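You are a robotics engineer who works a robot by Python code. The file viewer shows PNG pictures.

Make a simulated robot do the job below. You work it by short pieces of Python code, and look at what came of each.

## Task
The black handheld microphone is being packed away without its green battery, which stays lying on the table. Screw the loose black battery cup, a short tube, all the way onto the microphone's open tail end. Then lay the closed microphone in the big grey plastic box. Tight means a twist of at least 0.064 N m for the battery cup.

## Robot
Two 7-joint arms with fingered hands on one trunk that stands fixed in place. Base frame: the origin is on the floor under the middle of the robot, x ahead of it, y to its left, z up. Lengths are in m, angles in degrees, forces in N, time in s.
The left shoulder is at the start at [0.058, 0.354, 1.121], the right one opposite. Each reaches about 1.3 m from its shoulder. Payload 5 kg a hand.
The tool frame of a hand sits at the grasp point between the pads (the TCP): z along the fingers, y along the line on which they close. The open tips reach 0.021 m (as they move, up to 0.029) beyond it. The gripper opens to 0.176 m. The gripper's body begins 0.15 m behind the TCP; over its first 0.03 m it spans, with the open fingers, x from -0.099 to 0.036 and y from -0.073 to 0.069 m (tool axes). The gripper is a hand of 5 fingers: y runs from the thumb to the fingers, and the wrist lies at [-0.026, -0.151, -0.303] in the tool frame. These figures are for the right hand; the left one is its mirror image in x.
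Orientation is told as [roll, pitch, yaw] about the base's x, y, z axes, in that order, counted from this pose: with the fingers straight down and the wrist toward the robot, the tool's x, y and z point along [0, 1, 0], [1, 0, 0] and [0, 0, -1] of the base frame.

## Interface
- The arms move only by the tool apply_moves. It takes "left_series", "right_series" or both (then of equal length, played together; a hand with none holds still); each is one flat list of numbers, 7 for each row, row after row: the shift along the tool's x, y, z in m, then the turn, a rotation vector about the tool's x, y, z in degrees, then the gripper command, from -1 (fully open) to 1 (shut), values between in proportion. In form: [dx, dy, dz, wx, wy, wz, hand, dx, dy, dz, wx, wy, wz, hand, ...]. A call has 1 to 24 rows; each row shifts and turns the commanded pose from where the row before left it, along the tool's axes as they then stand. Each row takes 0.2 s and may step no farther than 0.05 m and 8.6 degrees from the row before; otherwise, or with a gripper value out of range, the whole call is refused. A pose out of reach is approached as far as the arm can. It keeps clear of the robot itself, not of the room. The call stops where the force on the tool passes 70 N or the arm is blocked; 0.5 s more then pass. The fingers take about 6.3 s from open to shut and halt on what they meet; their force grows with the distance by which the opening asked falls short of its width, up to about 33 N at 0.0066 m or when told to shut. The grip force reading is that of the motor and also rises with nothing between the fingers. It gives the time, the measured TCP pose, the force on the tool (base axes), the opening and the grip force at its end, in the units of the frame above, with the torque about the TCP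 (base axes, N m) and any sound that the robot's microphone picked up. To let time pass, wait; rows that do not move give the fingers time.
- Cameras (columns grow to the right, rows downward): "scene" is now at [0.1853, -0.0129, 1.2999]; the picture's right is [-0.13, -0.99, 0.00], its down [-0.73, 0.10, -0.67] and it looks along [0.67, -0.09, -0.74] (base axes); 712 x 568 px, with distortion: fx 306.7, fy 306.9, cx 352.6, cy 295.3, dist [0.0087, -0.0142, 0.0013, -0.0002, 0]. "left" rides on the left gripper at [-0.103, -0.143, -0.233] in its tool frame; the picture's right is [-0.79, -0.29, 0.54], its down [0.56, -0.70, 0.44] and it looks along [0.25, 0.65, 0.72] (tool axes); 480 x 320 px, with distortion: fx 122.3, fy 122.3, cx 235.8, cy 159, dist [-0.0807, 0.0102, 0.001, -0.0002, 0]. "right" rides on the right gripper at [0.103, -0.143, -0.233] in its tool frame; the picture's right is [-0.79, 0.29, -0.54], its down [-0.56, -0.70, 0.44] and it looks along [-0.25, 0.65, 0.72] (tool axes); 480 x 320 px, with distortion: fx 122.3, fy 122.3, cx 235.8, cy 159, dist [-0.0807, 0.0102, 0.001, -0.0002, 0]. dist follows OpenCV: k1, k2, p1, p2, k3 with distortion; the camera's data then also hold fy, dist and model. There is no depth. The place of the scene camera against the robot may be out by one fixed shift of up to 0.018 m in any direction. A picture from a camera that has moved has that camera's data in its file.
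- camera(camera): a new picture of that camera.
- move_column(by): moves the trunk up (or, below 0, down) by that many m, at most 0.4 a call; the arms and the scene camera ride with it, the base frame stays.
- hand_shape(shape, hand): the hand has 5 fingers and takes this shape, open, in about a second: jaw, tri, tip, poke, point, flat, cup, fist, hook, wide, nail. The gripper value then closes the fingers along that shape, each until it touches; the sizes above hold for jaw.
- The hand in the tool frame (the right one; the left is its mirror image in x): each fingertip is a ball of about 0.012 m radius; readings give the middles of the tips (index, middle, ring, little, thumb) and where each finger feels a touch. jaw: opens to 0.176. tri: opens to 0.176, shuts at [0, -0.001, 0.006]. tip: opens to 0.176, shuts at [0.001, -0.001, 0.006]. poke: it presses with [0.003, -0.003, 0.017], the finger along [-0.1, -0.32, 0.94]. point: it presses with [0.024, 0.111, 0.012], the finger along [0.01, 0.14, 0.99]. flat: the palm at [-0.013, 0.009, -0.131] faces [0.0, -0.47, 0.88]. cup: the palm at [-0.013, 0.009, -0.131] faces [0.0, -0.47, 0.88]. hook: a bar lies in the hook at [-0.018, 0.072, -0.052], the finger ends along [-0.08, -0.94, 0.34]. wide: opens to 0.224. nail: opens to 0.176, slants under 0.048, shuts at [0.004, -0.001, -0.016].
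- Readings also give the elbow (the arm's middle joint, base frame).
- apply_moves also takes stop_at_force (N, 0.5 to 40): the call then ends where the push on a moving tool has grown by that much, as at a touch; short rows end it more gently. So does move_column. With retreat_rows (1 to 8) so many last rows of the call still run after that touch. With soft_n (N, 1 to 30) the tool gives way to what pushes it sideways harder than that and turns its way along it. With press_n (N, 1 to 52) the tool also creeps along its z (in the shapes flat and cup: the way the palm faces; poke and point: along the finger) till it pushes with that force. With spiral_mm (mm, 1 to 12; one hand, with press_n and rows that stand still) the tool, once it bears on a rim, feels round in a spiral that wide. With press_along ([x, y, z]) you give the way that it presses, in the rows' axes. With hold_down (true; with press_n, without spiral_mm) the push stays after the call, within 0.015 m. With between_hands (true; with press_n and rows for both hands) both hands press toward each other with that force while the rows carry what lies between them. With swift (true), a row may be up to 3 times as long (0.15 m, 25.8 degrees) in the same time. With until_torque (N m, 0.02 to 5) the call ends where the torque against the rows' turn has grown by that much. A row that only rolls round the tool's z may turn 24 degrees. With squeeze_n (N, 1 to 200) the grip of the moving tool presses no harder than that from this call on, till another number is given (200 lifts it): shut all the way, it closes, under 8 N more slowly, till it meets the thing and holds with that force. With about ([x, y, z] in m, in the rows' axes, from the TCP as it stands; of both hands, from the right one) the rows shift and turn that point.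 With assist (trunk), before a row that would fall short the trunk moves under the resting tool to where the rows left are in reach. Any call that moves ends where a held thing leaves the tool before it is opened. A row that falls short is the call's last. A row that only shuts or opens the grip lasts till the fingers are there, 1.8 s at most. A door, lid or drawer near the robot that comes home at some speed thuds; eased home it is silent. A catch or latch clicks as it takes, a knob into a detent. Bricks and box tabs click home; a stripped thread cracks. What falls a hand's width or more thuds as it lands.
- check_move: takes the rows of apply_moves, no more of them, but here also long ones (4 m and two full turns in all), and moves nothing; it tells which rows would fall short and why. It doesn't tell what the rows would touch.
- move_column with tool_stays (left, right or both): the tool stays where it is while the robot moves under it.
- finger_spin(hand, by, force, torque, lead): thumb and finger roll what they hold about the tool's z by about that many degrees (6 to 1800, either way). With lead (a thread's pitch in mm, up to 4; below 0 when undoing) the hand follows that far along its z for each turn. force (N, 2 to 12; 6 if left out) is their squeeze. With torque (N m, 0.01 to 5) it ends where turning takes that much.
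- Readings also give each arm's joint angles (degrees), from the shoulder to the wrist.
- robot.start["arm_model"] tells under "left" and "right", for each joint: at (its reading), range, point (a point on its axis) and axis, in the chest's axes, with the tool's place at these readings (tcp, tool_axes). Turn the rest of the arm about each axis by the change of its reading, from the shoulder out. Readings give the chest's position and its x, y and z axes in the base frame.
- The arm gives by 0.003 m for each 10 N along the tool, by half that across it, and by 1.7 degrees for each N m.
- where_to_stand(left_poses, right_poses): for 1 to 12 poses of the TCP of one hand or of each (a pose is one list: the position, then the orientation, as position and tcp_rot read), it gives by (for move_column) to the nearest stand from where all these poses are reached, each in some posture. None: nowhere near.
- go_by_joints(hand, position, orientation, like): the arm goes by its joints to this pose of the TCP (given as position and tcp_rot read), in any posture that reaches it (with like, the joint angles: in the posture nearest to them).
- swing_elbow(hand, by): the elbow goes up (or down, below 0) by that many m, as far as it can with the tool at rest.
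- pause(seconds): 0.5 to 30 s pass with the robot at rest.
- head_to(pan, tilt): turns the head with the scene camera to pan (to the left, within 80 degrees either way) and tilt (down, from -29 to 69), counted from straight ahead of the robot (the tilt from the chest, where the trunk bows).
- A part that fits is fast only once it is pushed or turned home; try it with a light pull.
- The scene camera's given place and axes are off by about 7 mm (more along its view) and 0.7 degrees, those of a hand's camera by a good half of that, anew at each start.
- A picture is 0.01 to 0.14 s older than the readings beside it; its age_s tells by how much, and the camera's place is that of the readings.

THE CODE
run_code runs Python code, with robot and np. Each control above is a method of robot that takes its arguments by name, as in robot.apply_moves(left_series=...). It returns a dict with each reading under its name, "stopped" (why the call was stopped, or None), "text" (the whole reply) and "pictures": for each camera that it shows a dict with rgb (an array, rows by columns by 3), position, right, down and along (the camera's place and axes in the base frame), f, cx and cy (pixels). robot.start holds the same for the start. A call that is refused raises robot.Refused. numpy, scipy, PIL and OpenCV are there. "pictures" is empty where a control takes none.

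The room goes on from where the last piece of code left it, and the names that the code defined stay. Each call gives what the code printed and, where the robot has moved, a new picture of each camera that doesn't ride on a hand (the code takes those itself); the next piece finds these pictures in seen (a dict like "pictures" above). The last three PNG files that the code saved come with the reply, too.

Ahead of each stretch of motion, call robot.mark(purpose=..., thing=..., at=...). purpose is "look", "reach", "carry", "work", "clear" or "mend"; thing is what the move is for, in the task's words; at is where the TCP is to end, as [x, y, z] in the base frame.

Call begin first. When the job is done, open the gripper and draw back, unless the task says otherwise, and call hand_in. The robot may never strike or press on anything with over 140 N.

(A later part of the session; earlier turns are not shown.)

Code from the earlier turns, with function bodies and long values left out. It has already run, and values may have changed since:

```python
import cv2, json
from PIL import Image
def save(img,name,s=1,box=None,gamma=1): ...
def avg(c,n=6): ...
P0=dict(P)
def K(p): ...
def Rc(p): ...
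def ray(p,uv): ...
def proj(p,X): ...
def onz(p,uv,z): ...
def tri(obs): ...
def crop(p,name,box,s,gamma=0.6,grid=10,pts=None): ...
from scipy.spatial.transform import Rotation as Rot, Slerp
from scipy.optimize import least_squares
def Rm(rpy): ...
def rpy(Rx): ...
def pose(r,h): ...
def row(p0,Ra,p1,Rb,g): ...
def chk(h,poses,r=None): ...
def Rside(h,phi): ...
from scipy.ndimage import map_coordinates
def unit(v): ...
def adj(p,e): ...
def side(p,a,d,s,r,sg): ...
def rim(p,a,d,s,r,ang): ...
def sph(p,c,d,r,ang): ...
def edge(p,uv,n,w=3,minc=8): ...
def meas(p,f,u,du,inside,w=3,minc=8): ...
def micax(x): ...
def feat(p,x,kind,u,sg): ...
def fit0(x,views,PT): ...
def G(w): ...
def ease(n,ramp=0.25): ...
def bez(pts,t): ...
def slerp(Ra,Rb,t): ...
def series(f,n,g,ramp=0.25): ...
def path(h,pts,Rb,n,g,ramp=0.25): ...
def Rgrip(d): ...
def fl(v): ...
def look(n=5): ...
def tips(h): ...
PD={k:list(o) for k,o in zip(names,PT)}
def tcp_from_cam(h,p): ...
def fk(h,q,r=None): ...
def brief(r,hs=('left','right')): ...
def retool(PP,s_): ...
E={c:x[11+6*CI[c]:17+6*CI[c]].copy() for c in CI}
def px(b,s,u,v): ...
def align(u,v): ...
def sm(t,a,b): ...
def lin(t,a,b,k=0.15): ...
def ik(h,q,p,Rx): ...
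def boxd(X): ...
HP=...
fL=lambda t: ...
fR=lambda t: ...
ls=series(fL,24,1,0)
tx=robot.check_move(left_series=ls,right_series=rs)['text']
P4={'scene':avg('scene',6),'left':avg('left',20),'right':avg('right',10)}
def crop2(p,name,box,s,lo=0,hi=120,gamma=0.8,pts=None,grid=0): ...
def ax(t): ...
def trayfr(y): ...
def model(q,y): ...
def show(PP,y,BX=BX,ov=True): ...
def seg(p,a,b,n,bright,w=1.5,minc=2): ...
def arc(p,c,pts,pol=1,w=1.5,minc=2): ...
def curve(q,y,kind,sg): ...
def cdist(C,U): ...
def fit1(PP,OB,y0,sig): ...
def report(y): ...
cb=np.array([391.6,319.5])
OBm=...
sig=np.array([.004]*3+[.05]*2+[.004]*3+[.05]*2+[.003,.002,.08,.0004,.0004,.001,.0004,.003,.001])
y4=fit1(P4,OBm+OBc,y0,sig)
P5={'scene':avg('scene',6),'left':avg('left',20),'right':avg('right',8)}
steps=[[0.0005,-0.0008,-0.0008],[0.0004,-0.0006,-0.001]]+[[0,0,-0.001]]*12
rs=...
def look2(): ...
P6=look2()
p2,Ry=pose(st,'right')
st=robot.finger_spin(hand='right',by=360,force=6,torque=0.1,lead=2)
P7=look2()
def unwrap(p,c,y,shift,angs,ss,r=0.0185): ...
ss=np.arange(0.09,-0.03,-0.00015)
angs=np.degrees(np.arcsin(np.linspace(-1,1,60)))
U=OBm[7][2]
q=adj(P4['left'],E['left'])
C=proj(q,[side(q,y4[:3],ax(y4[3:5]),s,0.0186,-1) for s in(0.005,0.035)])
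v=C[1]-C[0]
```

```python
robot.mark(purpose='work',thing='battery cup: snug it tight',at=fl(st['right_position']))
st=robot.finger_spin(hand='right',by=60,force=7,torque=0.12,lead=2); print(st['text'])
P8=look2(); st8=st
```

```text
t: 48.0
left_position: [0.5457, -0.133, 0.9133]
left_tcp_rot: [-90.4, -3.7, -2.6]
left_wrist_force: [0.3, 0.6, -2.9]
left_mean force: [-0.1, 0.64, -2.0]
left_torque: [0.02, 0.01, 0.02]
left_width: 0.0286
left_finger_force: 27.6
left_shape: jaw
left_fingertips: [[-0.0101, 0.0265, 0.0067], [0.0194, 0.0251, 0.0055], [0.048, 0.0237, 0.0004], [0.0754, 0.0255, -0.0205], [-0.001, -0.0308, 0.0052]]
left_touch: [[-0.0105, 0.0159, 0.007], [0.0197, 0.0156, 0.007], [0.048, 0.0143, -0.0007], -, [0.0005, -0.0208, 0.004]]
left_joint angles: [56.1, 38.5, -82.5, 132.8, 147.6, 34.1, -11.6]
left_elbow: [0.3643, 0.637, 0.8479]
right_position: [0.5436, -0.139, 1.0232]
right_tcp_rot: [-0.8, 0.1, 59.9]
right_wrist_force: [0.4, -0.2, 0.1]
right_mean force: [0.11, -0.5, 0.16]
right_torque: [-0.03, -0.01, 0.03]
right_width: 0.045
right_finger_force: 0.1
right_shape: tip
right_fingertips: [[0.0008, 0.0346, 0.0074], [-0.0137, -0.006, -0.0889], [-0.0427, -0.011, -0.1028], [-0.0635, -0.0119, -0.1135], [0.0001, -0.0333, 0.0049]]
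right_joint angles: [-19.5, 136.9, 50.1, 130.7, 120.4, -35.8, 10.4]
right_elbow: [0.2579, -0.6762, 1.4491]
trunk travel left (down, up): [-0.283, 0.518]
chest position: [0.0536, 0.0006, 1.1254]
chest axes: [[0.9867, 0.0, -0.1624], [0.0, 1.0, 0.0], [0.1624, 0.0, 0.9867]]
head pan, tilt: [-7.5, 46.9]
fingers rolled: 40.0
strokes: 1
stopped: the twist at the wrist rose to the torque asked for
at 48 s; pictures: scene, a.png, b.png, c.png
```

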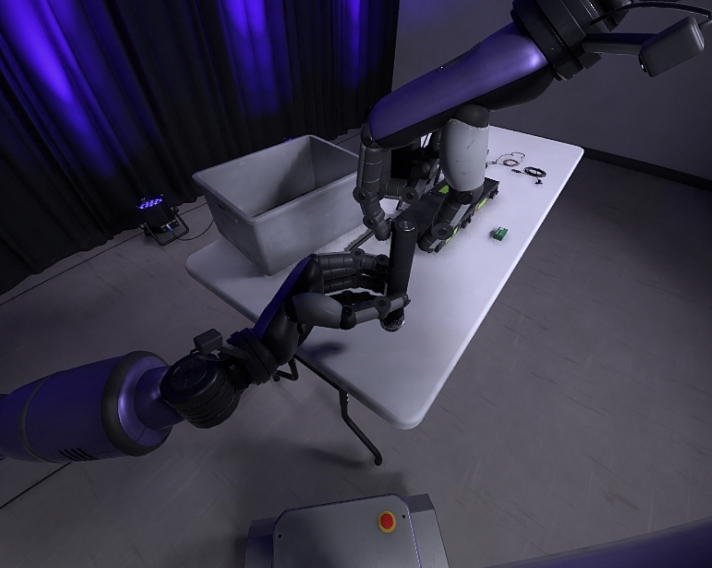

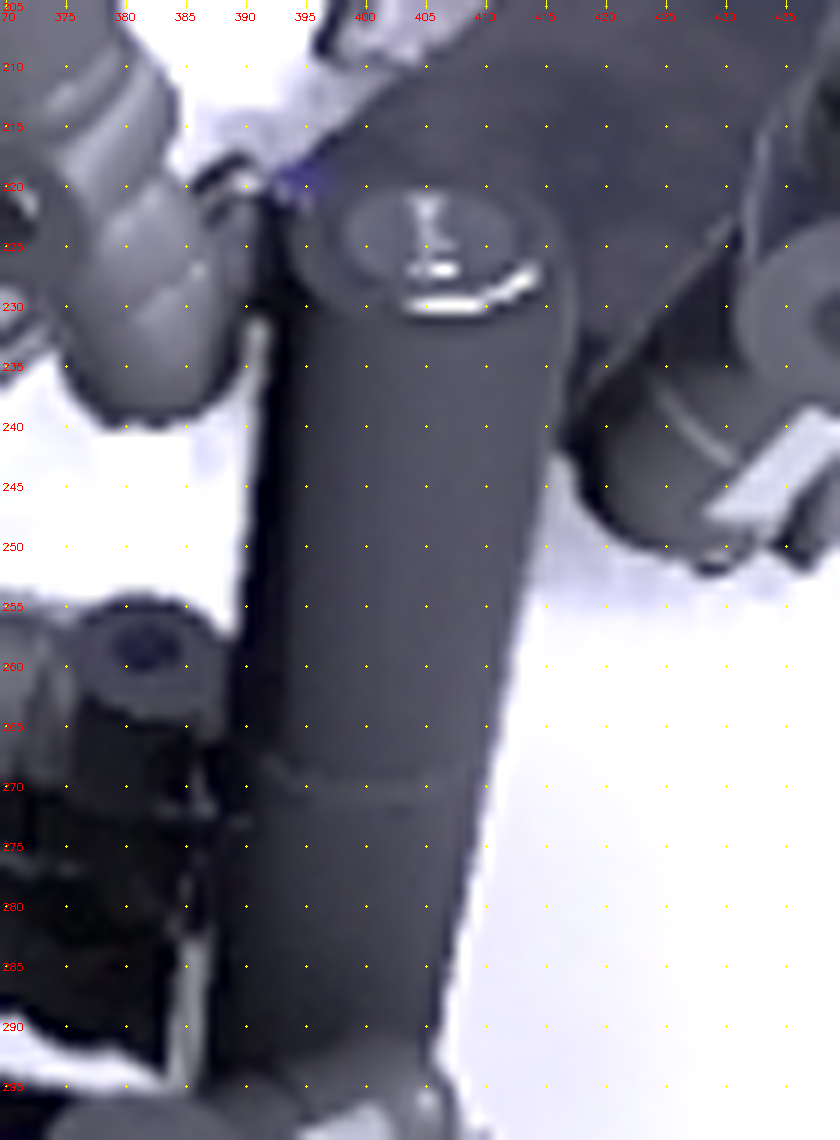

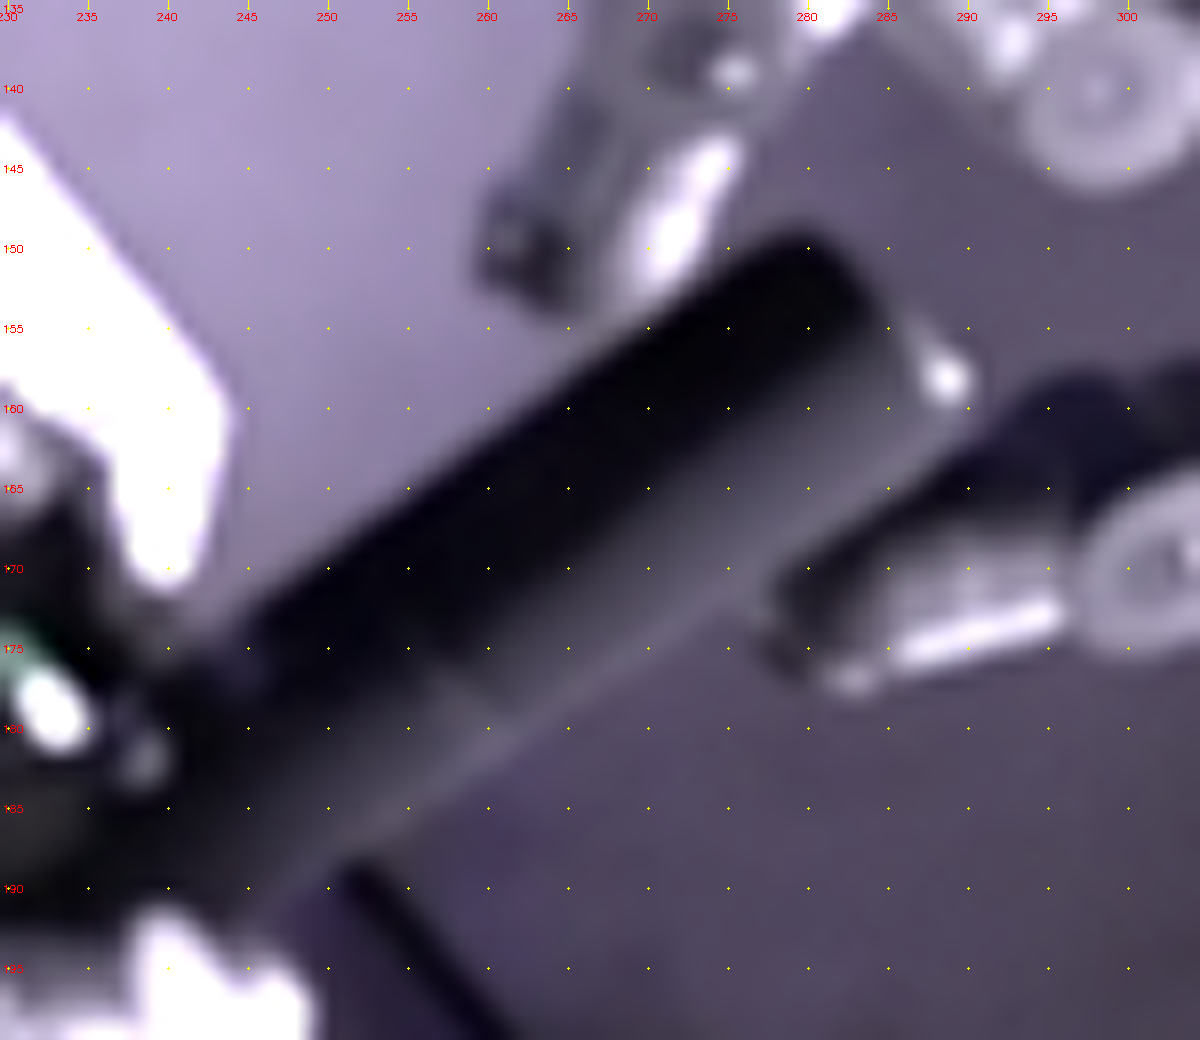

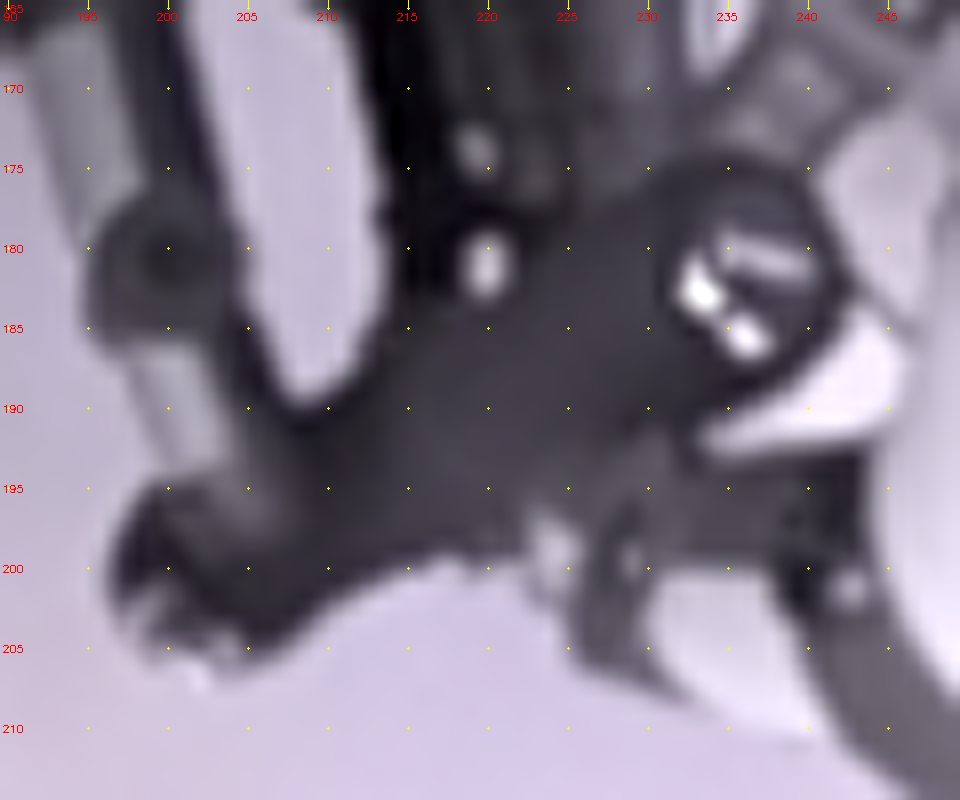

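```python
S8,L8=P8['scene'],P8['left']
OB=[('scene','ms',seg(S8,(409.4,274),(406.3,290),8,(1,0)),.3),('scene','ms',seg(S8,(414,247),(411,266),8,(1,0)),.3),('scene','ms',seg(S8,(390.7,242),(389.3,255),8,(-1,0)),.3),
('scene','mb',arc(S8,cb,[cb+11.3*np.array([np.cos(t),np.sin(t)]) for t in np.radians([0,20,40,60,80,100,120,140,160])],1,2),.6),
('left','ms',seg(L8,(246,171.7),(264,159),10,(0,-1)),.25),('left','ms',seg(L8,(279,168.6),(286,164),4,(0,-1)),.4)]
yy0=y4.copy(); yy0[:3]+=ax(y4[3:5])*0.06; yy0[17]+=0.06
y8=fit1(P8,OB,yy0,sig); pl,Rl=pose(st,'left'); pr,Rr=pose(st,'right')
dT=Rl.T@ax(y8[3:5]); print('tail dir in tool',dT, Rl.T@(y8[:3]-pl))
q0=adj(P0['scene'],E['scene']); zr=np.mean([tri([(adj(p,E[c]),uv) for c,p,uv in PD[k]])[0][2] for k in('rimFR','rimFL')])
C=np.array([onz(q0,uv,zr) for uv in [(198,175),(251,217),(372,162.5),(309.5,136)]]); print(C,C.mean(0))
bc=C.mean(0)[:2]; bu=unit((C[2]+C[3]-C[0]-C[1])[:2]); bv=np.array([-bu[1],bu[0]]); print(np.degrees(np.arctan2(bv[1],bv[0])))
def Rplace(yaw):
    Rp=Rm([0,0,yaw]); v=Rp@dT; w=unit([v[0],v[1],-np.tan(np.radians(1.4))*np.hypot(v[0],v[1])]); return align(v,w)@Rp
def sim(f,n=12,q=None):
    qa=st['left_joint angles'] if q is None else q
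    for i,t in enumerate(np.linspace(0,1,4*n+1)):
        p,Rx=f(t); qa=ik('left',qa,p,Rx)
        if i%4: continue
        J=fk('left',qa)[2]; A=(HP*[-1,1,1])@Rx.T+p; fa=np.linspace(J[3],J[5],10); mic=p+np.outer(np.linspace(-0.1,0.11,8),Rx@dT)
        print(round(t,2),p.round(3),qa.round(),J[3].round(2),'hand',boxd(A).min().round(3),'fore',boxd(fa).min().round(3),'mic',boxd(mic).min().round(3))
    return qa
RP=Rplace(22); top=np.r_[bc,0.975]; bot=np.r_[bc,0.775]
fL=lambda t:(bez([pl,pl+[0.12,0.02,0.08],top+[-0.08,-0.03,0.09],top],t),slerp(Rl,RP,t))
qa=sim(fL); sim(lambda t:(top+(bot-top)*t,RP),3,qa)
chk('left',[fL(t) for t in np.linspace(0,1,13)[1:]]+[(bot,RP)])
```

```text
('scene', 'ms', 1) 8 -0.02 0.13
('scene', 'ms', 1) 8 0.02 0.11
('scene', 'ms', -1) 8 -0.03 0.09
('scene', 'mb', 1) 9 0.13 0.75
('left', 'ms', -1) 10 0.03 0.09
('left', 'ms', 1) 4 -0.12 0.04
shift [ 0.2566  0.053  -0.1835 -0.2172  0.      0.    ]
sd [0.0017 0.0012 0.0034 0.0105 0.006  0.004  0.004  0.004  0.05   0.05   0.003  0.002  0.08   0.0001 0.0004 0.001  0.0004 0.0028 0.001 ]
tail dir in tool [-0.9991  0.0432  0.0036] [-0.107   0.0037  0.006 ]
[[ 0.988   0.2832  0.9204]
 [ 0.7775  0.1296  0.9204]
 [ 1.006  -0.1736  0.9204]
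 [ 1.2127 -0.0092  0.9204]] [0.9961 0.0575 0.9204]
37.26415964072085
0.0 [ 0.546 -0.133  0.913] [ 56.  38. -82. 131. 148.  33. -11.] [0.37 0.64 0.85] hand 0.234 fore 0.354 mic 0.327
0.08 [ 0.578 -0.126  0.933] [ 70.  39. -87. 133. 165.  39. -17.] [0.42 0.64 0.93] hand 0.206 fore 0.333 mic 0.291
0.17 [ 0.615 -0.114  0.952] [ 83.  40. -91. 133. 181.  43. -22.] [0.45 0.65 1.01] hand 0.176 fore 0.315 mic 0.25
0.25 [ 0.655 -0.099  0.969] [ 95.  40. -94. 130. 196.  44. -28.] [0.46 0.64 1.09] hand 0.153 fore 0.306 mic 0.204
0.33 [ 0.698 -0.081  0.985] [105.  39. -98. 126. 212.  44. -35.] [0.47 0.64 1.17] hand 0.123 fore 0.306 mic 0.156
0.42 [ 0.742 -0.062  0.998] [ 114.   36. -102.  120.  226.   44.  -44.] [0.47 0.62 1.23] hand 0.104 fore 0.313 mic 0.106
0.5 [ 0.786 -0.041  1.008] [ 121.   33. -106.  113.  240.   45.  -55.] [0.47 0.6  1.28] hand 0.103 fore 0.326 mic 0.057
0.58 [ 0.829 -0.021  1.014] [ 125.   29. -108.  105.  251.   48.  -66.] [0.47 0.57 1.31] hand 0.096 fore 0.342 mic 0.031
0.67 [ 0.87  -0.001  1.017] [ 126.   25. -109.   96.  258.   53.  -76.] [0.48 0.54 1.33] hand 0.092 fore 0.357 mic 0.043
0.75 [0.909 0.018 1.015] [ 127.   20. -110.   87.  263.   59.  -84.] [0.49 0.5  1.34] hand 0.09 fore 0.37 mic 0.053
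0.83 [0.943 0.034 1.007] [ 126.   15. -112.   78.  266.   64.  -91.] [0.5  0.45 1.34] hand 0.082 fore 0.375 mic 0.059
0.92 [0.973 0.048 0.994] [ 125.    9. -114.   69.  267.   69.  -97.] [0.51 0.4  1.33] hand 0.069 fore 0.37 mic 0.059
1.0 [0.996 0.058 0.975] [ 123.    2. -116.   58.  267.   74. -102.] [0.52 0.34 1.31] hand 0.05 fore 0.353 mic 0.047
0.0 [0.996 0.058 0.975] [ 123.    2. -116.   58.  267.   74. -102.] [0.52 0.34 1.31] hand 0.05 fore 0.353 mic 0.047
0.33 [0.996 0.058 0.908] [ 119.    3. -118.   61.  264.   71.  -98.] [0.53 0.35 1.29] hand 0.0 fore 0.287 mic 0.0
0.67 [0.996 0.058 0.842] [ 116.    2. -121.   62.  262.   68.  -95.] [0.54 0.34 1.26] hand 0.0 fore 0.22 mic 0.0
1.0 [0.996 0.058 0.775] [ 112.    2. -123.   62.  259.   65.  -91.] [0.55 0.34 1.22] hand 0.0 fore 0.153 mic 0.0
left left hand would fall short: row 5, 6, 7, 8, 9, 10, 11, 12, 13 (row 5: joint 3, 5 at its end (1 is at the shoulder); short by 0.035 m and 8.0 degrees; another posture of the arm reaches the last pose; with assist the robot looks for a place from which the rows are in reach)
left fingertips at the last pose, as now bent (base frame): [[1.024, 0.06, 0.77], [1.012, 0.086, 0.772], [1.0, 0.112, 0.779], [0.991, 0.137, 0.8], [0.967, 0.046, 0.772]]
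at 48 s; pictures: scene
```

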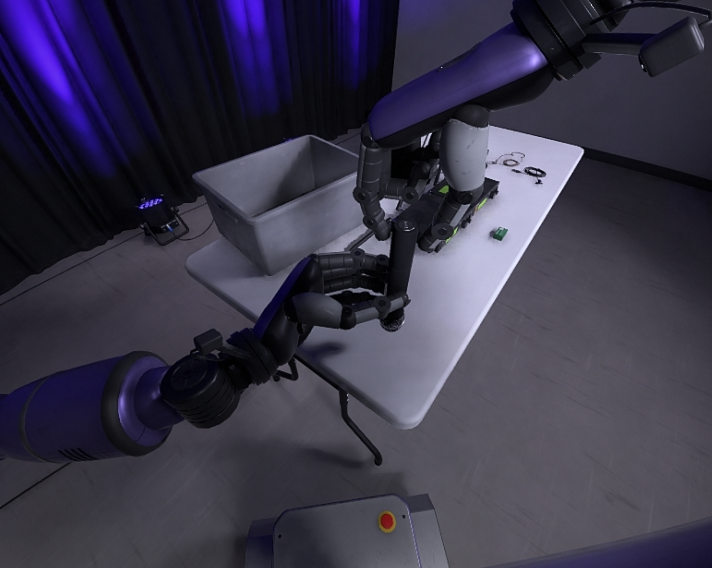

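```python
def ik2(h,q0,p,Rx,ez):
    def r(q):
        a,b,J=fk(h,q); return np.r_[p-a,0.3*Rot.from_matrix(Rx@b.T).as_rotvec(),0.2*(J[3,2]-ez)]
    return least_squares(r,np.array(q0,float)).x
qs0=np.array(st['left_joint angles'])
for yaw in(0,15,30):
    for ez in(1.0,1.1,1.2):
        qt=ik2('left',[90,10,-70,70,70,-90,45],top,Rplace(yaw),ez); qb=qt
        for t in np.linspace(0,1,6): qb=ik('left',qb,top+(bot-top)*t,Rplace(yaw))
        J=fk('left',qb)[2]
        print(yaw,ez,qt.round(),qb.round(),J[3].round(2),boxd(np.linspace(J[3],J[5],20)).min().round(3))
RP=Rplace(15); qt=ik2('left',[90,10,-70,70,70,-90,45],top,RP,1.15)
for t in np.linspace(0,1,13):
    p,Rx,J=fk('left',qs0+(qt-qs0)*t); print(round(t,2),p.round(3),rpy(Rx).round(),(qs0+(qt-qs0)*t).round())
```

```text
0 1.0 [ 80.  -7. -26.  65.   9. -99.  26.] [ 66.  -4. -30.  68.   5. -88.  28.] [0.49 0.3  0.88] 0.097
0 1.1 [ 94.   8. -60.  65.  43. -90.  45.] [ 81.  10. -65.  68.  36. -80.  50.] [0.54 0.41 0.99] 0.133
0 1.2 [107.  12. -85.  65.  65. -78.  54.] [ 96.  13. -91.  68.  56. -68.  62.] [0.55 0.43 1.1 ] 0.153
15 1.0 [  79.  -15.  -17.   61.  -11. -103.   32.] [ 64. -13. -21.  65. -13. -92.  36.] [0.48 0.23 0.88] 0.097
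15 1.1 [ 94.   3. -58.  61.  35. -97.  57.] [ 81.   6. -64.  65.  29. -88.  63.] [0.54 0.37 0.99] 0.127
15 1.2 [107.   8. -85.  61.  60. -86.  67.] [ 96.   9. -91.  65.  52. -78.  75.] [0.56 0.4  1.1 ] 0.153
30 1.0 [  81.  -23.   -7.   55.  -31. -103.   40.] [ 65. -22. -10.  58. -32. -93.  44.] [0.46 0.16 0.9 ] 0.119
30 1.1 [  93.   -3.  -55.   54.   25. -104.   66.] [ 80.  -0. -59.  58.  21. -96.  72.] [0.54 0.32 0.98] 0.121
30 1.2 [107.   2. -85.  54.  57. -94.  78.] [ 95.   4. -90.  58.  51. -86.  86.] [0.56 0.35 1.1 ] 0.153
0.0 [ 0.532 -0.131  0.923] [-90.  -5.  -3.] [ 56.  38. -82. 133. 148.  34. -12.]
0.08 [ 0.538 -0.161  0.953] [-91. -12.  -9.] [ 60.  36. -82. 127. 139.  24.  -5.]
0.17 [ 0.541 -0.188  0.964] [-88. -19. -17.] [ 63.  33. -81. 121. 131.  13.   1.]
0.25 [ 0.549 -0.21   0.957] [-81. -22. -26.] [ 67.  30. -80. 115. 123.   3.   7.]
0.33 [ 0.568 -0.225  0.937] [-72. -23. -34.] [ 71.  28. -79. 109. 114.  -8.  13.]
0.42 [ 0.601 -0.23   0.91 ] [-61. -20. -41.] [ 75.  25. -78. 103. 106. -19.  19.]
0.5 [ 0.65  -0.225  0.882] [-51. -15. -43.] [ 78.  22. -77.  97.  98. -29.  26.]
0.58 [ 0.71  -0.207  0.861] [-41.  -8. -42.] [ 82.  20. -76.  91.  90. -40.  32.]
0.67 [ 0.779 -0.175  0.852] [-32.  -2. -36.] [ 86.  17. -76.  85.  81. -50.  38.]
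0.75 [ 0.849 -0.13   0.859] [-22.   2. -27.] [ 89.  14. -75.  79.  73. -61.  44.]
0.83 [ 0.912 -0.074  0.882] [-13.   4. -15.] [ 93.  12. -74.  73.  65. -71.  50.]
0.92 [ 0.963 -0.01   0.922] [-5.  3. -1.] [ 97.   9. -73.  67.  56. -82.  57.]
1.0 [0.996 0.058 0.975] [ 1.  0. 15.] [100.   6. -72.  61.  48. -92.  63.]
at 48 s; pictures: none, as the robot has not moved
```

```python
top=np.r_[bc,0.97]
def mk(v):
    r1,r2=v[6:9],v[9:12]; rv=Rot.from_matrix(RP@Rl.T).as_rotvec()
    return lambda t:(bez([pl,v[:3],v[3:6],top],t),Rot.from_rotvec(bez([np.zeros(3),r1,r2,rv],t)).as_matrix()@Rl)
rv=Rot.from_matrix(RP@Rl.T).as_rotvec(); print(np.degrees(rv))
for r1,r2 in [((0,0,0),(50,5,0)),((10,-10,-15),(55,5,-10)),((15,-15,-25),(60,0,-15))]:
    v=np.r_[pl+[0.1,0.0,0.13],top+[-0.05,-0.03,0.13],np.radians(r1),np.radians(r2)]; f=mk(v); print(r1,r2)
    qa=sim(f,8); sim(lambda t:(top+(bot-top)*t,RP),1,qa)
    chk('left',[f(t) for t in np.linspace(0,1,21)[1:]]+[(bot,RP)])
```

```text
[91.1257 12.8467 16.5803]
(0, 0, 0) (50, 5, 0)
0.0 [ 0.546 -0.133  0.913] [ 56.  38. -82. 131. 148.  33. -11.] [0.37 0.64 0.85] hand 0.234 fore 0.354 mic 0.327
0.12 [ 0.592 -0.126  0.958] [ 67.  39. -83. 130. 159.  32. -12.] [0.41 0.64 0.91] hand 0.191 fore 0.31 mic 0.284
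0.25 [ 0.651 -0.107  0.995] [ 82.  42. -88. 127. 175.  30. -16.] [0.44 0.66 1.01] hand 0.145 fore 0.27 mic 0.22
0.38 [ 0.719 -0.081  1.023] [ 103.   42. -100.  121.  195.   25.  -23.] [0.45 0.66 1.15] hand 0.123 fore 0.261 mic 0.142
0.5 [ 0.79  -0.049  1.039] [ 127.   35. -120.  111.  217.   15.  -32.] [0.44 0.62 1.31] hand 0.118 fore 0.288 mic 0.064
0.62 [ 0.858 -0.016  1.043] [ 149.   13. -150.   99.  237.   -4.  -32.] [0.39 0.45 1.48] hand 0.119 fore 0.332 mic 0.047
0.75 [0.919 0.015 1.034] [ 154.  -13. -174.   86.  235.  -23.  -14.] [0.36 0.24 1.5 ] hand 0.109 fore 0.366 mic 0.059
0.88 [0.966 0.041 1.01 ] [ 148.  -29. -192.   74.  226.  -34.    4.] [0.37 0.12 1.43] hand 0.085 fore 0.378 mic 0.06
1.0 [0.996 0.058 0.97 ] [ 137.  -39. -209.   61.  214.  -43.   20.] [0.39 0.05 1.34] hand 0.045 fore 0.348 mic 0.042
0.0 [0.996 0.058 0.97 ] [ 137.  -39. -209.   61.  214.  -43.   20.] [0.39 0.05 1.34] hand 0.045 fore 0.348 mic 0.042
1.0 [0.996 0.058 0.775] [ 124.  -41. -210.   65.  215.  -29.   23.] [0.42 0.04 1.26] hand 0.0 fore 0.153 mic 0.0
left every row is in reach
left fingertips at the last pose, as now bent (base frame): [[1.024, 0.056, 0.77], [1.015, 0.084, 0.772], [1.007, 0.111, 0.778], [1.001, 0.137, 0.8], [0.966, 0.05, 0.772]]
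(10, -10, -15) (55, 5, -10)
0.0 [ 0.546 -0.133  0.913] [ 56.  38. -82. 131. 148.  33. -11.] [0.37 0.64 0.85] hand 0.234 fore 0.354 mic 0.327
0.12 [ 0.592 -0.126  0.958] [ 72.  41. -86. 128. 161.  26. -13.] [0.42 0.65 0.94] hand 0.18 fore 0.286 mic 0.277
0.25 [ 0.651 -0.107  0.995] [ 92.  42. -96. 122. 177.  18. -16.] [0.45 0.66 1.08] hand 0.138 fore 0.244 mic 0.209
0.38 [ 0.719 -0.081  1.023] [ 116.   39. -113.  114.  191.    8.  -18.] [0.45 0.64 1.24] hand 0.126 fore 0.252 mic 0.128
0.5 [ 0.79  -0.049  1.039] [ 137.   28. -134.  104.  200.   -3.  -14.] [0.43 0.56 1.39] hand 0.124 fore 0.298 mic 0.055
0.62 [ 0.858 -0.016  1.043] [ 148.   12. -151.   92.  203.  -15.   -5.] [0.4  0.44 1.48] hand 0.119 fore 0.346 mic 0.053
0.75 [0.919 0.015 1.034] [ 150.   -5. -165.   81.  202.  -25.    5.] [0.39 0.31 1.49] hand 0.109 fore 0.379 mic 0.064
0.88 [0.966 0.041 1.01 ] [ 147.  -19. -179.   70.  199.  -33.   17.] [0.39 0.19 1.45] hand 0.085 fore 0.385 mic 0.064
1.0 [0.996 0.058 0.97 ] [ 140.  -32. -194.   61.  193.  -40.   31.] [0.4  0.09 1.38] hand 0.045 fore 0.348 mic 0.042
0.0 [0.996 0.058 0.97 ] [ 140.  -32. -194.   61.  193.  -40.   31.] [0.4  0.09 1.38] hand 0.045 fore 0.348 mic 0.042
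1.0 [0.996 0.058 0.775] [ 127.  -36. -198.   65.  193.  -26.   36.] [0.44 0.07 1.29] hand 0.0 fore 0.153 mic 0.0
left every row is in reach
left fingertips at the last pose, as now bent (base frame): [[1.024, 0.056, 0.77], [1.015, 0.084, 0.772], [1.007, 0.111, 0.779], [1.001, 0.137, 0.8], [0.966, 0.05, 0.772]]
(15, -15, -25) (60, 0, -15)
0.0 [ 0.546 -0.133  0.913] [ 56.  38. -82. 131. 148.  33. -11.] [0.37 0.64 0.85] hand 0.234 fore 0.354 mic 0.327
0.12 [ 0.592 -0.126  0.958] [ 75.  41. -87. 126. 162.  21. -13.] [0.42 0.66 0.96] hand 0.174 fore 0.271 mic 0.273
0.25 [ 0.651 -0.107  0.995] [  98.   42. -100.  119.  175.   10.  -15.] [0.45 0.66 1.11] hand 0.136 fore 0.23 mic 0.202
0.38 [ 0.719 -0.081  1.023] [ 121.   37. -118.  110.  184.   -1.  -13.] [0.45 0.63 1.27] hand 0.13 fore 0.251 mic 0.12
0.5 [ 0.79  -0.049  1.039] [ 137.   26. -134.   99.  188.  -11.   -6.] [0.43 0.55 1.39] hand 0.129 fore 0.305 mic 0.05
0.62 [ 0.858 -0.016  1.043] [ 145.   13. -147.   88.  188.  -20.    2.] [0.41 0.45 1.46] hand 0.119 fore 0.354 mic 0.057
0.75 [0.919 0.015 1.034] [ 148.   -1. -160.   78.  187.  -27.   12.] [0.41 0.33 1.48] hand 0.109 fore 0.385 mic 0.068
0.88 [0.966 0.041 1.01 ] [ 147.  -15. -173.   69.  185.  -33.   23.] [0.4  0.22 1.46] hand 0.085 fore 0.387 mic 0.066
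1.0 [0.996 0.058 0.97 ] [ 141.  -29. -187.   61.  182.  -39.   37.] [0.41 0.12 1.39] hand 0.045 fore 0.348 mic 0.042
0.0 [0.996 0.058 0.97 ] [ 141.  -29. -187.   61.  182.  -39.   37.] [0.41 0.12 1.39] hand 0.045 fore 0.348 mic 0.042
1.0 [0.996 0.058 0.775] [ 128.  -33. -192.   65.  181.  -25.   44.] [0.44 0.09 1.3 ] hand 0.0 fore 0.153 mic 0.0
left every row is in reach
left fingertips at the last pose, as now bent (base frame): [[1.023, 0.056, 0.77], [1.015, 0.084, 0.772], [1.006, 0.111, 0.778], [1.001, 0.137, 0.8], [0.966, 0.05, 0.772]]
at 48 s; pictures: scene
```

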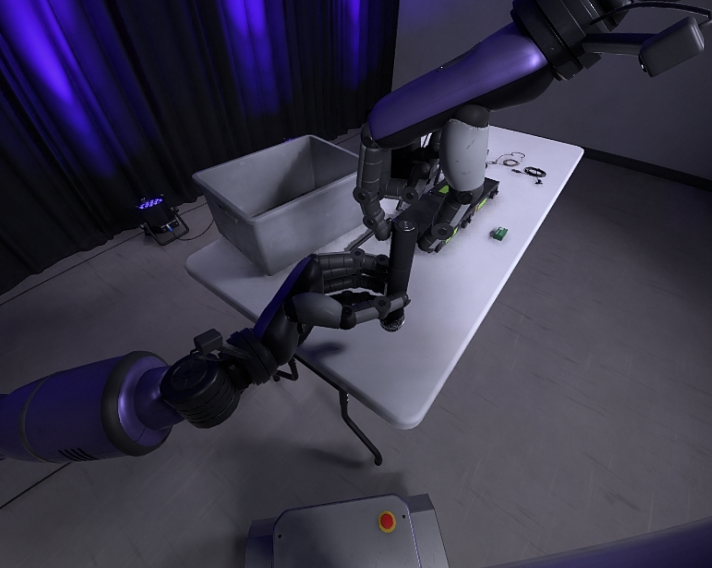

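```python
import time
from scipy.optimize import minimize
m=robot.start['arm_model']['left']; AXs=np.array([unit(a) for a in m['axis']]); PTs=np.array(m['point']); AT=np.array(m['at']); RG=np.array(m['range'])
Cc=np.array(st['chest axes']).T; cc=np.array(st['chest position']); KK=[np.array([[0,-a[2],a[1]],[a[2],0,-a[0]],[-a[1],a[0],0]]) for a in AXs]; K2=[k@k for k in KK]; I3=np.eye(3); TA=np.array(m['tool_axes']).T; TC=np.array(m['tcp'])
def fkj(q):
    Rr=Cc;t=cc;P_=np.empty((7,3));A_=np.empty((7,3)); th=np.radians(q-AT)
    for i in range(7):
        P_[i]=Rr@PTs[i]+t;A_[i]=Rr@AXs[i]; Rr=Rr@(I3+np.sin(th[i])*KK[i]+(1-np.cos(th[i]))*K2[i]); t=P_[i]-Rr@PTs[i]
    p=Rr@TC+t; return p,Rr@TA,P_,np.r_[np.cross(A_,p-P_).T,0.3*A_.T]
off=fkj(qs0)[0]-pl
def run(f,n=24):
    q=qs0.astype(float).copy(); Q=[q.copy()]; cl=[]; Ps=[f(0)]
    for t in np.linspace(0,1,n+1)[1:]:
        p,Rx=f(t); Ps.append((p,Rx))
        for k in range(2):
            a,b,P_,J=fkj(q); D=Rx@b.T; e=np.r_[p+off-a,0.15*np.array([D[2,1]-D[1,2],D[0,2]-D[2,0],D[1,0]-D[0,1]])]
            q+=np.degrees(J.T@np.linalg.solve(J@J.T+1e-5*np.eye(6),e))
        Q.append(q.copy())
        cl.append([boxd(np.r_[(HP[2:]*[-1,1,1])@Rx.T+p,np.linspace(P_[3],P_[5],5)]).min(),boxd(p+np.outer([-0.1,0,0.11],Rx@dT)).min()+(0.04 if t>0.85 else 0)])
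    return np.array(Q),np.array(cl),Ps
def cost(v):
    Q,cl,Ps=run(mk(v),16); dQ=np.radians(np.diff(Q,axis=0))
    dp=sum(np.sum((b[0]-a[0])**2)*8+(3-np.trace(a[1].T@b[1]))*1.0 for a,b in zip(Ps,Ps[1:]))*16
    lim=np.clip(Q-(RG[:,1]-10),0,None)+np.clip(RG[:,0]+10-Q,0,None)
    return 16*(dQ**2).sum()*0.5+dp+0.02*(lim**2).sum()+3000*(np.clip([0.14,0.075]-cl,0,None)**2).sum()+0.004*max(0,-100-Q[-1,2])**2
t0=time.time()
o=minimize(cost,np.r_[pl+[0.05,-0.12,0.1],top+[-0.1,-0.1,0.13],np.radians([0,-10,-20]),np.radians([50,0,-10])],method='BFGS',options={'maxiter':40}); v=o.x
print(time.time()-t0,o.fun,v[:6],np.degrees(v[6:])); f=mk(v); qa=sim(f,10); sim(lambda t:(top+(bot-top)*t,RP),1,qa)
chk('left',[f(t) for t in np.linspace(0,1,21)[1:]]+[(bot,RP)])
```

```text
5.089708566665649 17.88015175076149 [ 0.5995 -0.0741  1.1351  0.8988  0.0939  1.1002] [-22.0348 -53.9124 -22.349   64.0112 -20.4199 -40.8799]
0.0 [ 0.546 -0.133  0.913] [ 56.  38. -82. 131. 148.  33. -11.] [0.37 0.64 0.85] hand 0.234 fore 0.354 mic 0.327
0.1 [ 0.569 -0.112  0.972] [ 51.  39. -69. 125. 132.  12.  -3.] [0.34 0.64 0.83] hand 0.185 fore 0.288 mic 0.283
0.2 [ 0.604 -0.087  1.017] [ 50.  37. -56. 119. 128.  -6.  -2.] [0.35 0.63 0.83] hand 0.145 fore 0.229 mic 0.228
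0.3 [ 0.648 -0.059  1.048] [ 59.  39. -55. 113. 129. -17.  -0.] [0.38 0.65 0.88] hand 0.14 fore 0.211 mic 0.168
0.4 [ 0.699 -0.03   1.067] [ 71.  41. -59. 106. 127. -26.   5.] [0.42 0.66 0.96] hand 0.168 fore 0.242 mic 0.11
0.5 [ 0.755 -0.002  1.074] [ 84.  42. -67.  99. 121. -34.  13.] [0.44 0.66 1.04] hand 0.17 fore 0.29 mic 0.073
0.6 [0.811 0.023 1.07 ] [ 96.  40. -75.  92. 113. -42.  23.] [0.46 0.65 1.12] hand 0.147 fore 0.338 mic 0.076
0.7 [0.866 0.044 1.057] [106.  35. -83.  85. 103. -50.  34.] [0.48 0.61 1.18] hand 0.132 fore 0.373 mic 0.078
0.8 [0.917 0.057 1.035] [113.  28. -91.  79.  94. -58.  46.] [0.5  0.56 1.24] hand 0.11 fore 0.389 mic 0.075
0.9 [0.961 0.063 1.006] [117.  19. -99.  72.  85. -66.  58.] [0.52 0.48 1.27] hand 0.081 fore 0.38 mic 0.066
1.0 [0.996 0.058 0.97 ] [ 118.    7. -107.   61.   79.  -75.   72.] [0.53 0.38 1.28] hand 0.045 fore 0.348 mic 0.042
0.0 [0.996 0.058 0.97 ] [ 118.    7. -107.   61.   79.  -75.   72.] [0.53 0.38 1.28] hand 0.045 fore 0.348 mic 0.042
1.0 [0.996 0.058 0.775] [ 108.    7. -113.   65.   70.  -66.   82.] [0.55 0.38 1.19] hand 0.0 fore 0.153 mic 0.0
left every row is in reach
left fingertips at the last pose, as now bent (base frame): [[1.024, 0.056, 0.77], [1.015, 0.084, 0.772], [1.007, 0.112, 0.778], [1.001, 0.137, 0.8], [0.966, 0.05, 0.772]]
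at 48 s; pictures: scene
```

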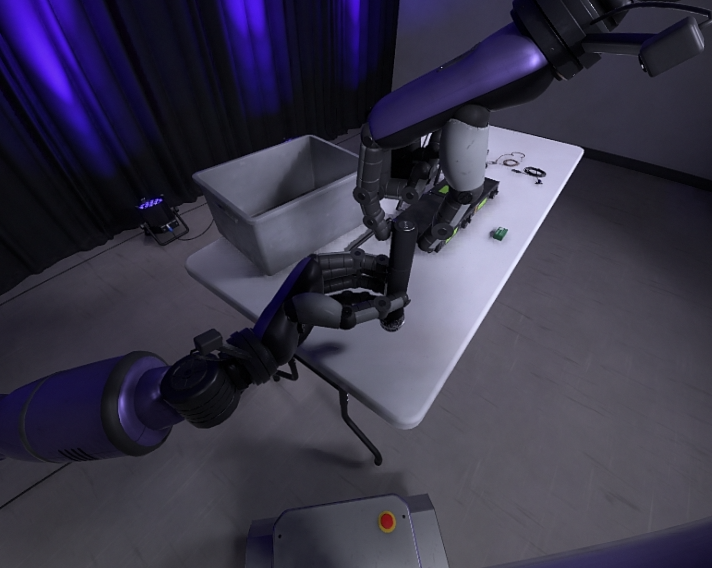

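```python
endR=np.array([0.57,-0.45,1.09])
rs=series(lambda t:(bez([pr,pr+[0,0,0.09],pr+[0,0,0.12],endR],t),slerp(Rr,Rm([0,0,35]),sm(t,0.3,1))),14,G(0.11),0.35)
tx=robot.check_move(right_series=rs)['text']; print(tx); assert tx.startswith('every')
robot.mark(purpose='clear',thing='battery cup',at=fl(endR))
st=robot.apply_moves(right_series=rs); brief(st); assert st['stopped'] is None
ls=series(f,24,1,0.25)
tx=robot.check_move(left_series=ls)['text']; print(tx); assert tx.startswith('every')
robot.mark(purpose='carry',thing='closed microphone into the grey box',at=fl(np.r_[bc,0.77]))
st=robot.apply_moves(left_series=ls); print(st['text']); print(top,rpy(RP))
P9=look(); retool(P9,st); st9=st
crop(P9['scene'],'a.png',(180,90,400,280),5,grid=0)
q=adj(P9['left'],E['left']); crop(q,'b.png',(130,90,380,290),4,grid=0,pts=proj(q,np.r_[C,[[*bc,0.745]]]))
crop(P9['right'],'c.png',(60,20,260,160),5,grid=0)
```

```text
Traceback (most recent call last):
  File "code29", line 3, in <module>
    rs=series(lambda t:(bez([pr,pr+[0,0,0.09],pr+[0,0,0.12],endR],t),slerp(Rr,Rm([0,0,35]),sm(t,0.3,1))),14,G(0.11),0.35)
  File "code6", line 14, in series
    assert np.linalg.norm(rows[:,:3],axis=1).max()<=0.05 and np.linalg.norm(rows[:,3:6],axis=1).max()<=8.6,(np.linalg.norm(rows[:,:3],axis=1).max(),np.linalg.norm(rows[:,3:6],axis=1).max())
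           ^^^^^^^^^^^^^^^^^^^^^^^^^^^^^^^^^^^^^^^^^^^^^^^^^^^^^^^^^^^^^^^^^^^^^^^^^^^^^^^^^^^^^^^^^^^^^^^
AssertionError: (np.float64(0.05633456872821179), np.float64(5.806649397809157))
at 48 s; pictures: none, as the robot has not moved
```

```python
def even(f,k=0.15):
    T=np.linspace(0,1,201); Q=[f(t) for t in T]
    s=np.r_[0,np.cumsum([np.hypot(np.linalg.norm(b[0]-a[0]),k*Rot.from_matrix(a[1].T@b[1]).magnitude()) for a,b in zip(Q,Q[1:])])]
    return lambda t:f(np.interp(t,s/s[-1],T))
rs=series(even(lambda t:(bez([pr,pr+[0,0,0.09],pr+[0,0,0.12],endR],t),slerp(Rr,Rm([0,0,35]),t**3))),13,G(0.11),0.4)
ls=series(even(f,0.3),24,1,0.22)
tx=robot.check_move(right_series=rs)['text']; print(tx); assert tx.startswith('every')
robot.mark(purpose='clear',thing='battery cup',at=fl(endR))
st=robot.apply_moves(right_series=rs); brief(st); assert st['stopped'] is None
tx=robot.check_move(left_series=ls)['text']; print(tx); assert tx.startswith('every')
robot.mark(purpose='carry',thing='closed microphone into the grey box',at=fl(np.r_[bc,0.77]))
st=robot.apply_moves(left_series=ls); print(st['text']); print(top,rpy(RP))
P9=look(); retool(P9,st); st9=st
crop(P9['scene'],'a.png',(180,90,400,280),5,grid=0)
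q=adj(P9['left'],E['left']); crop(q,'b.png',(130,90,380,290),4,grid=0,pts=proj(q,np.r_[C,[[*bc,0.745]]]))
crop(P9['right'],'c.png',(120,20,320,160),5,grid=0)
```

```text
Traceback (most recent call last):
  File "code30", line 7, in <module>
    ls=series(even(f,0.3),24,1,0.22)
  File "code6", line 14, in series
    assert np.linalg.norm(rows[:,:3],axis=1).max()<=0.05 and np.linalg.norm(rows[:,3:6],axis=1).max()<=8.6,(np.linalg.norm(rows[:,:3],axis=1).max(),np.linalg.norm(rows[:,3:6],axis=1).max())
           ^^^^^^^^^^^^^^^^^^^^^^^^^^^^^^^^^^^^^^^^^^^^^^^^^^^^^^^^^^^^^^^^^^^^^^^^^^^^^^^^^^^^^^^^^^^^^^^
AssertionError: (np.float64(0.04027968855295764), np.float64(8.65373750796076))
at 48 s; pictures: none, as the robot has not moved
```

```python
ls=series(even(f,0.4),24,1,0.2)
tx=robot.check_move(right_series=rs)['text']; print(tx); assert tx.startswith('every')
robot.mark(purpose='clear',thing='battery cup',at=fl(endR))
st=robot.apply_moves(right_series=rs); brief(st); assert st['stopped'] is None
tx=robot.check_move(left_series=ls)['text']; print(tx); assert tx.startswith('every')
robot.mark(purpose='carry',thing='closed microphone into the grey box',at=fl(np.r_[bc,0.77]))
st=robot.apply_moves(left_series=ls); print(st['text']); print(top,rpy(RP))
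P9=look(); retool(P9,st); st9=st
crop(P9['scene'],'a.png',(180,90,400,280),5,grid=0)
q=adj(P9['left'],E['left']); crop(q,'b.png',(130,90,380,290),4,grid=0,pts=proj(q,np.r_[C,[[*bc,0.745]]]))
crop(P9['right'],'c.png',(120,20,320,160),5,grid=0)
```

```text
every row is in reach
right fingertips at the last pose, as now bent (base frame): [[0.597, -0.428, 1.083], [0.572, -0.463, 1.179], [0.585, -0.49, 1.193], [0.596, -0.507, 1.205], [0.542, -0.467, 1.085]]
t 51.1 stopped None
  left_position [0.5456, -0.1332, 0.9131]
  left_tcp_rot [-90.4, -3.7, -2.6]
  left_wrist_force [0.0, -0.1, -2.4]
  left_torque [0.03, -0.01, 0.0]
  left_width 0.0286
  left_finger_force 27.5
  left_fingertips [[-0.0101, 0.0265, 0.0067], [0.0194, 0.0251, 0.0055], [0.048, 0.0237, 0.0004], [0.0754, 0.0255, -0.0205], [-0.001, -0.0308, 0.0052]]
  left_touch [[-0.0115, 0.0166, 0.0068], [0.0184, 0.0154, 0.0066], [0.0468, 0.0139, -0.0001], None, [-0.0006, -0.0208, 0.0048]]
  left_joint angles [56.0, 38.5, -82.5, 132.7, 147.5, 34.0, -11.6]
  right_position [0.5694, -0.4477, 1.0911]
  right_tcp_rot [-0.1, -0.2, 35.1]
  right_wrist_force [0.3, 0.5, 0.2]
  right_torque [0.01, -0.01, 0.02]
  right_width 0.1068
  right_finger_force 0.1
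  right_fingertips [[-0.0004, 0.0673, 0.0065], [-0.0147, -0.0073, -0.0827], [-0.0443, -0.012, -0.0957], [-0.0632, -0.0134, -0.1091], [0.0001, -0.0692, 0.0055]]
  right_joint angles [0.5, 102.8, 38.7, 124.3, 112.5, -69.2, 8.9]
every row is in reach
left fingertips at the last pose, as now bent (base frame): [[1.023, 0.056, 0.965], [1.015, 0.084, 0.967], [1.006, 0.111, 0.973], [1.0, 0.137, 0.995], [0.966, 0.05, 0.967]]
t: 56.4
left_position: [0.9961, 0.0599, 0.9719]
left_tcp_rot: [0.9, -0.2, 14.9]
left_wrist_force: [-0.8, 0.0, -3.0]
left_torque: [-0.03, -0.03, -0.02]
left_width: 0.0297
left_finger_force: 28.6
left_shape: jaw
left_fingertips: [[-0.0101, 0.0265, 0.0067], [0.0194, 0.0251, 0.0055], [0.048, 0.0237, 0.0004], [0.0754, 0.0255, -0.0205], [-0.001, -0.0308, 0.0052]]
left_touch: [[-0.0099, 0.0168, 0.007], [0.0179, 0.0152, 0.0075], [0.0475, 0.0142, -0.0007], -, [-0.0007, -0.0211, 0.0051]]
left_joint angles: [115.2, 9.5, -98.3, 66.1, 70.9, -80.3, 73.0]
left_elbow: [0.5385, 0.3992, 1.2632]
right_position: [0.5695, -0.448, 1.0916]
right_tcp_rot: [-0.3, 0.0, 35.1]
right_wrist_force: [0.4, -0.7, 0.7]
right_torque: [0.04, -0.01, 0.01]
right_width: 0.1068
right_finger_force: 0.1
right_shape: tip
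right_fingertips: [[-0.0004, 0.0673, 0.0065], [-0.0147, -0.0073, -0.0827], [-0.0443, -0.012, -0.0957], [-0.0632, -0.0134, -0.1091], [0.0001, -0.0692, 0.0055]]
right_joint angles: [0.5, 102.9, 38.8, 124.3, 112.5, -69.4, 8.9]
right_elbow: [0.1056, -0.8345, 1.2507]
left joints allow a turn about the tool's z of: [90.0, -40.0]
trunk travel left (down, up): [-0.283, 0.518]
chest position: [0.0536, -0.0, 1.1237]
chest axes: [[0.9868, -0.0001, -0.1621], [0.0001, 1.0, 0.0001], [0.1621, -0.0002, 0.9868]]
head pan, tilt: [-7.5, 46.9]
[0.9961 0.0575 0.97  ] [ 1.1949  0.0516 15.0005]
at 56 s; pictures: scene, a.png, b.png, c.png
```

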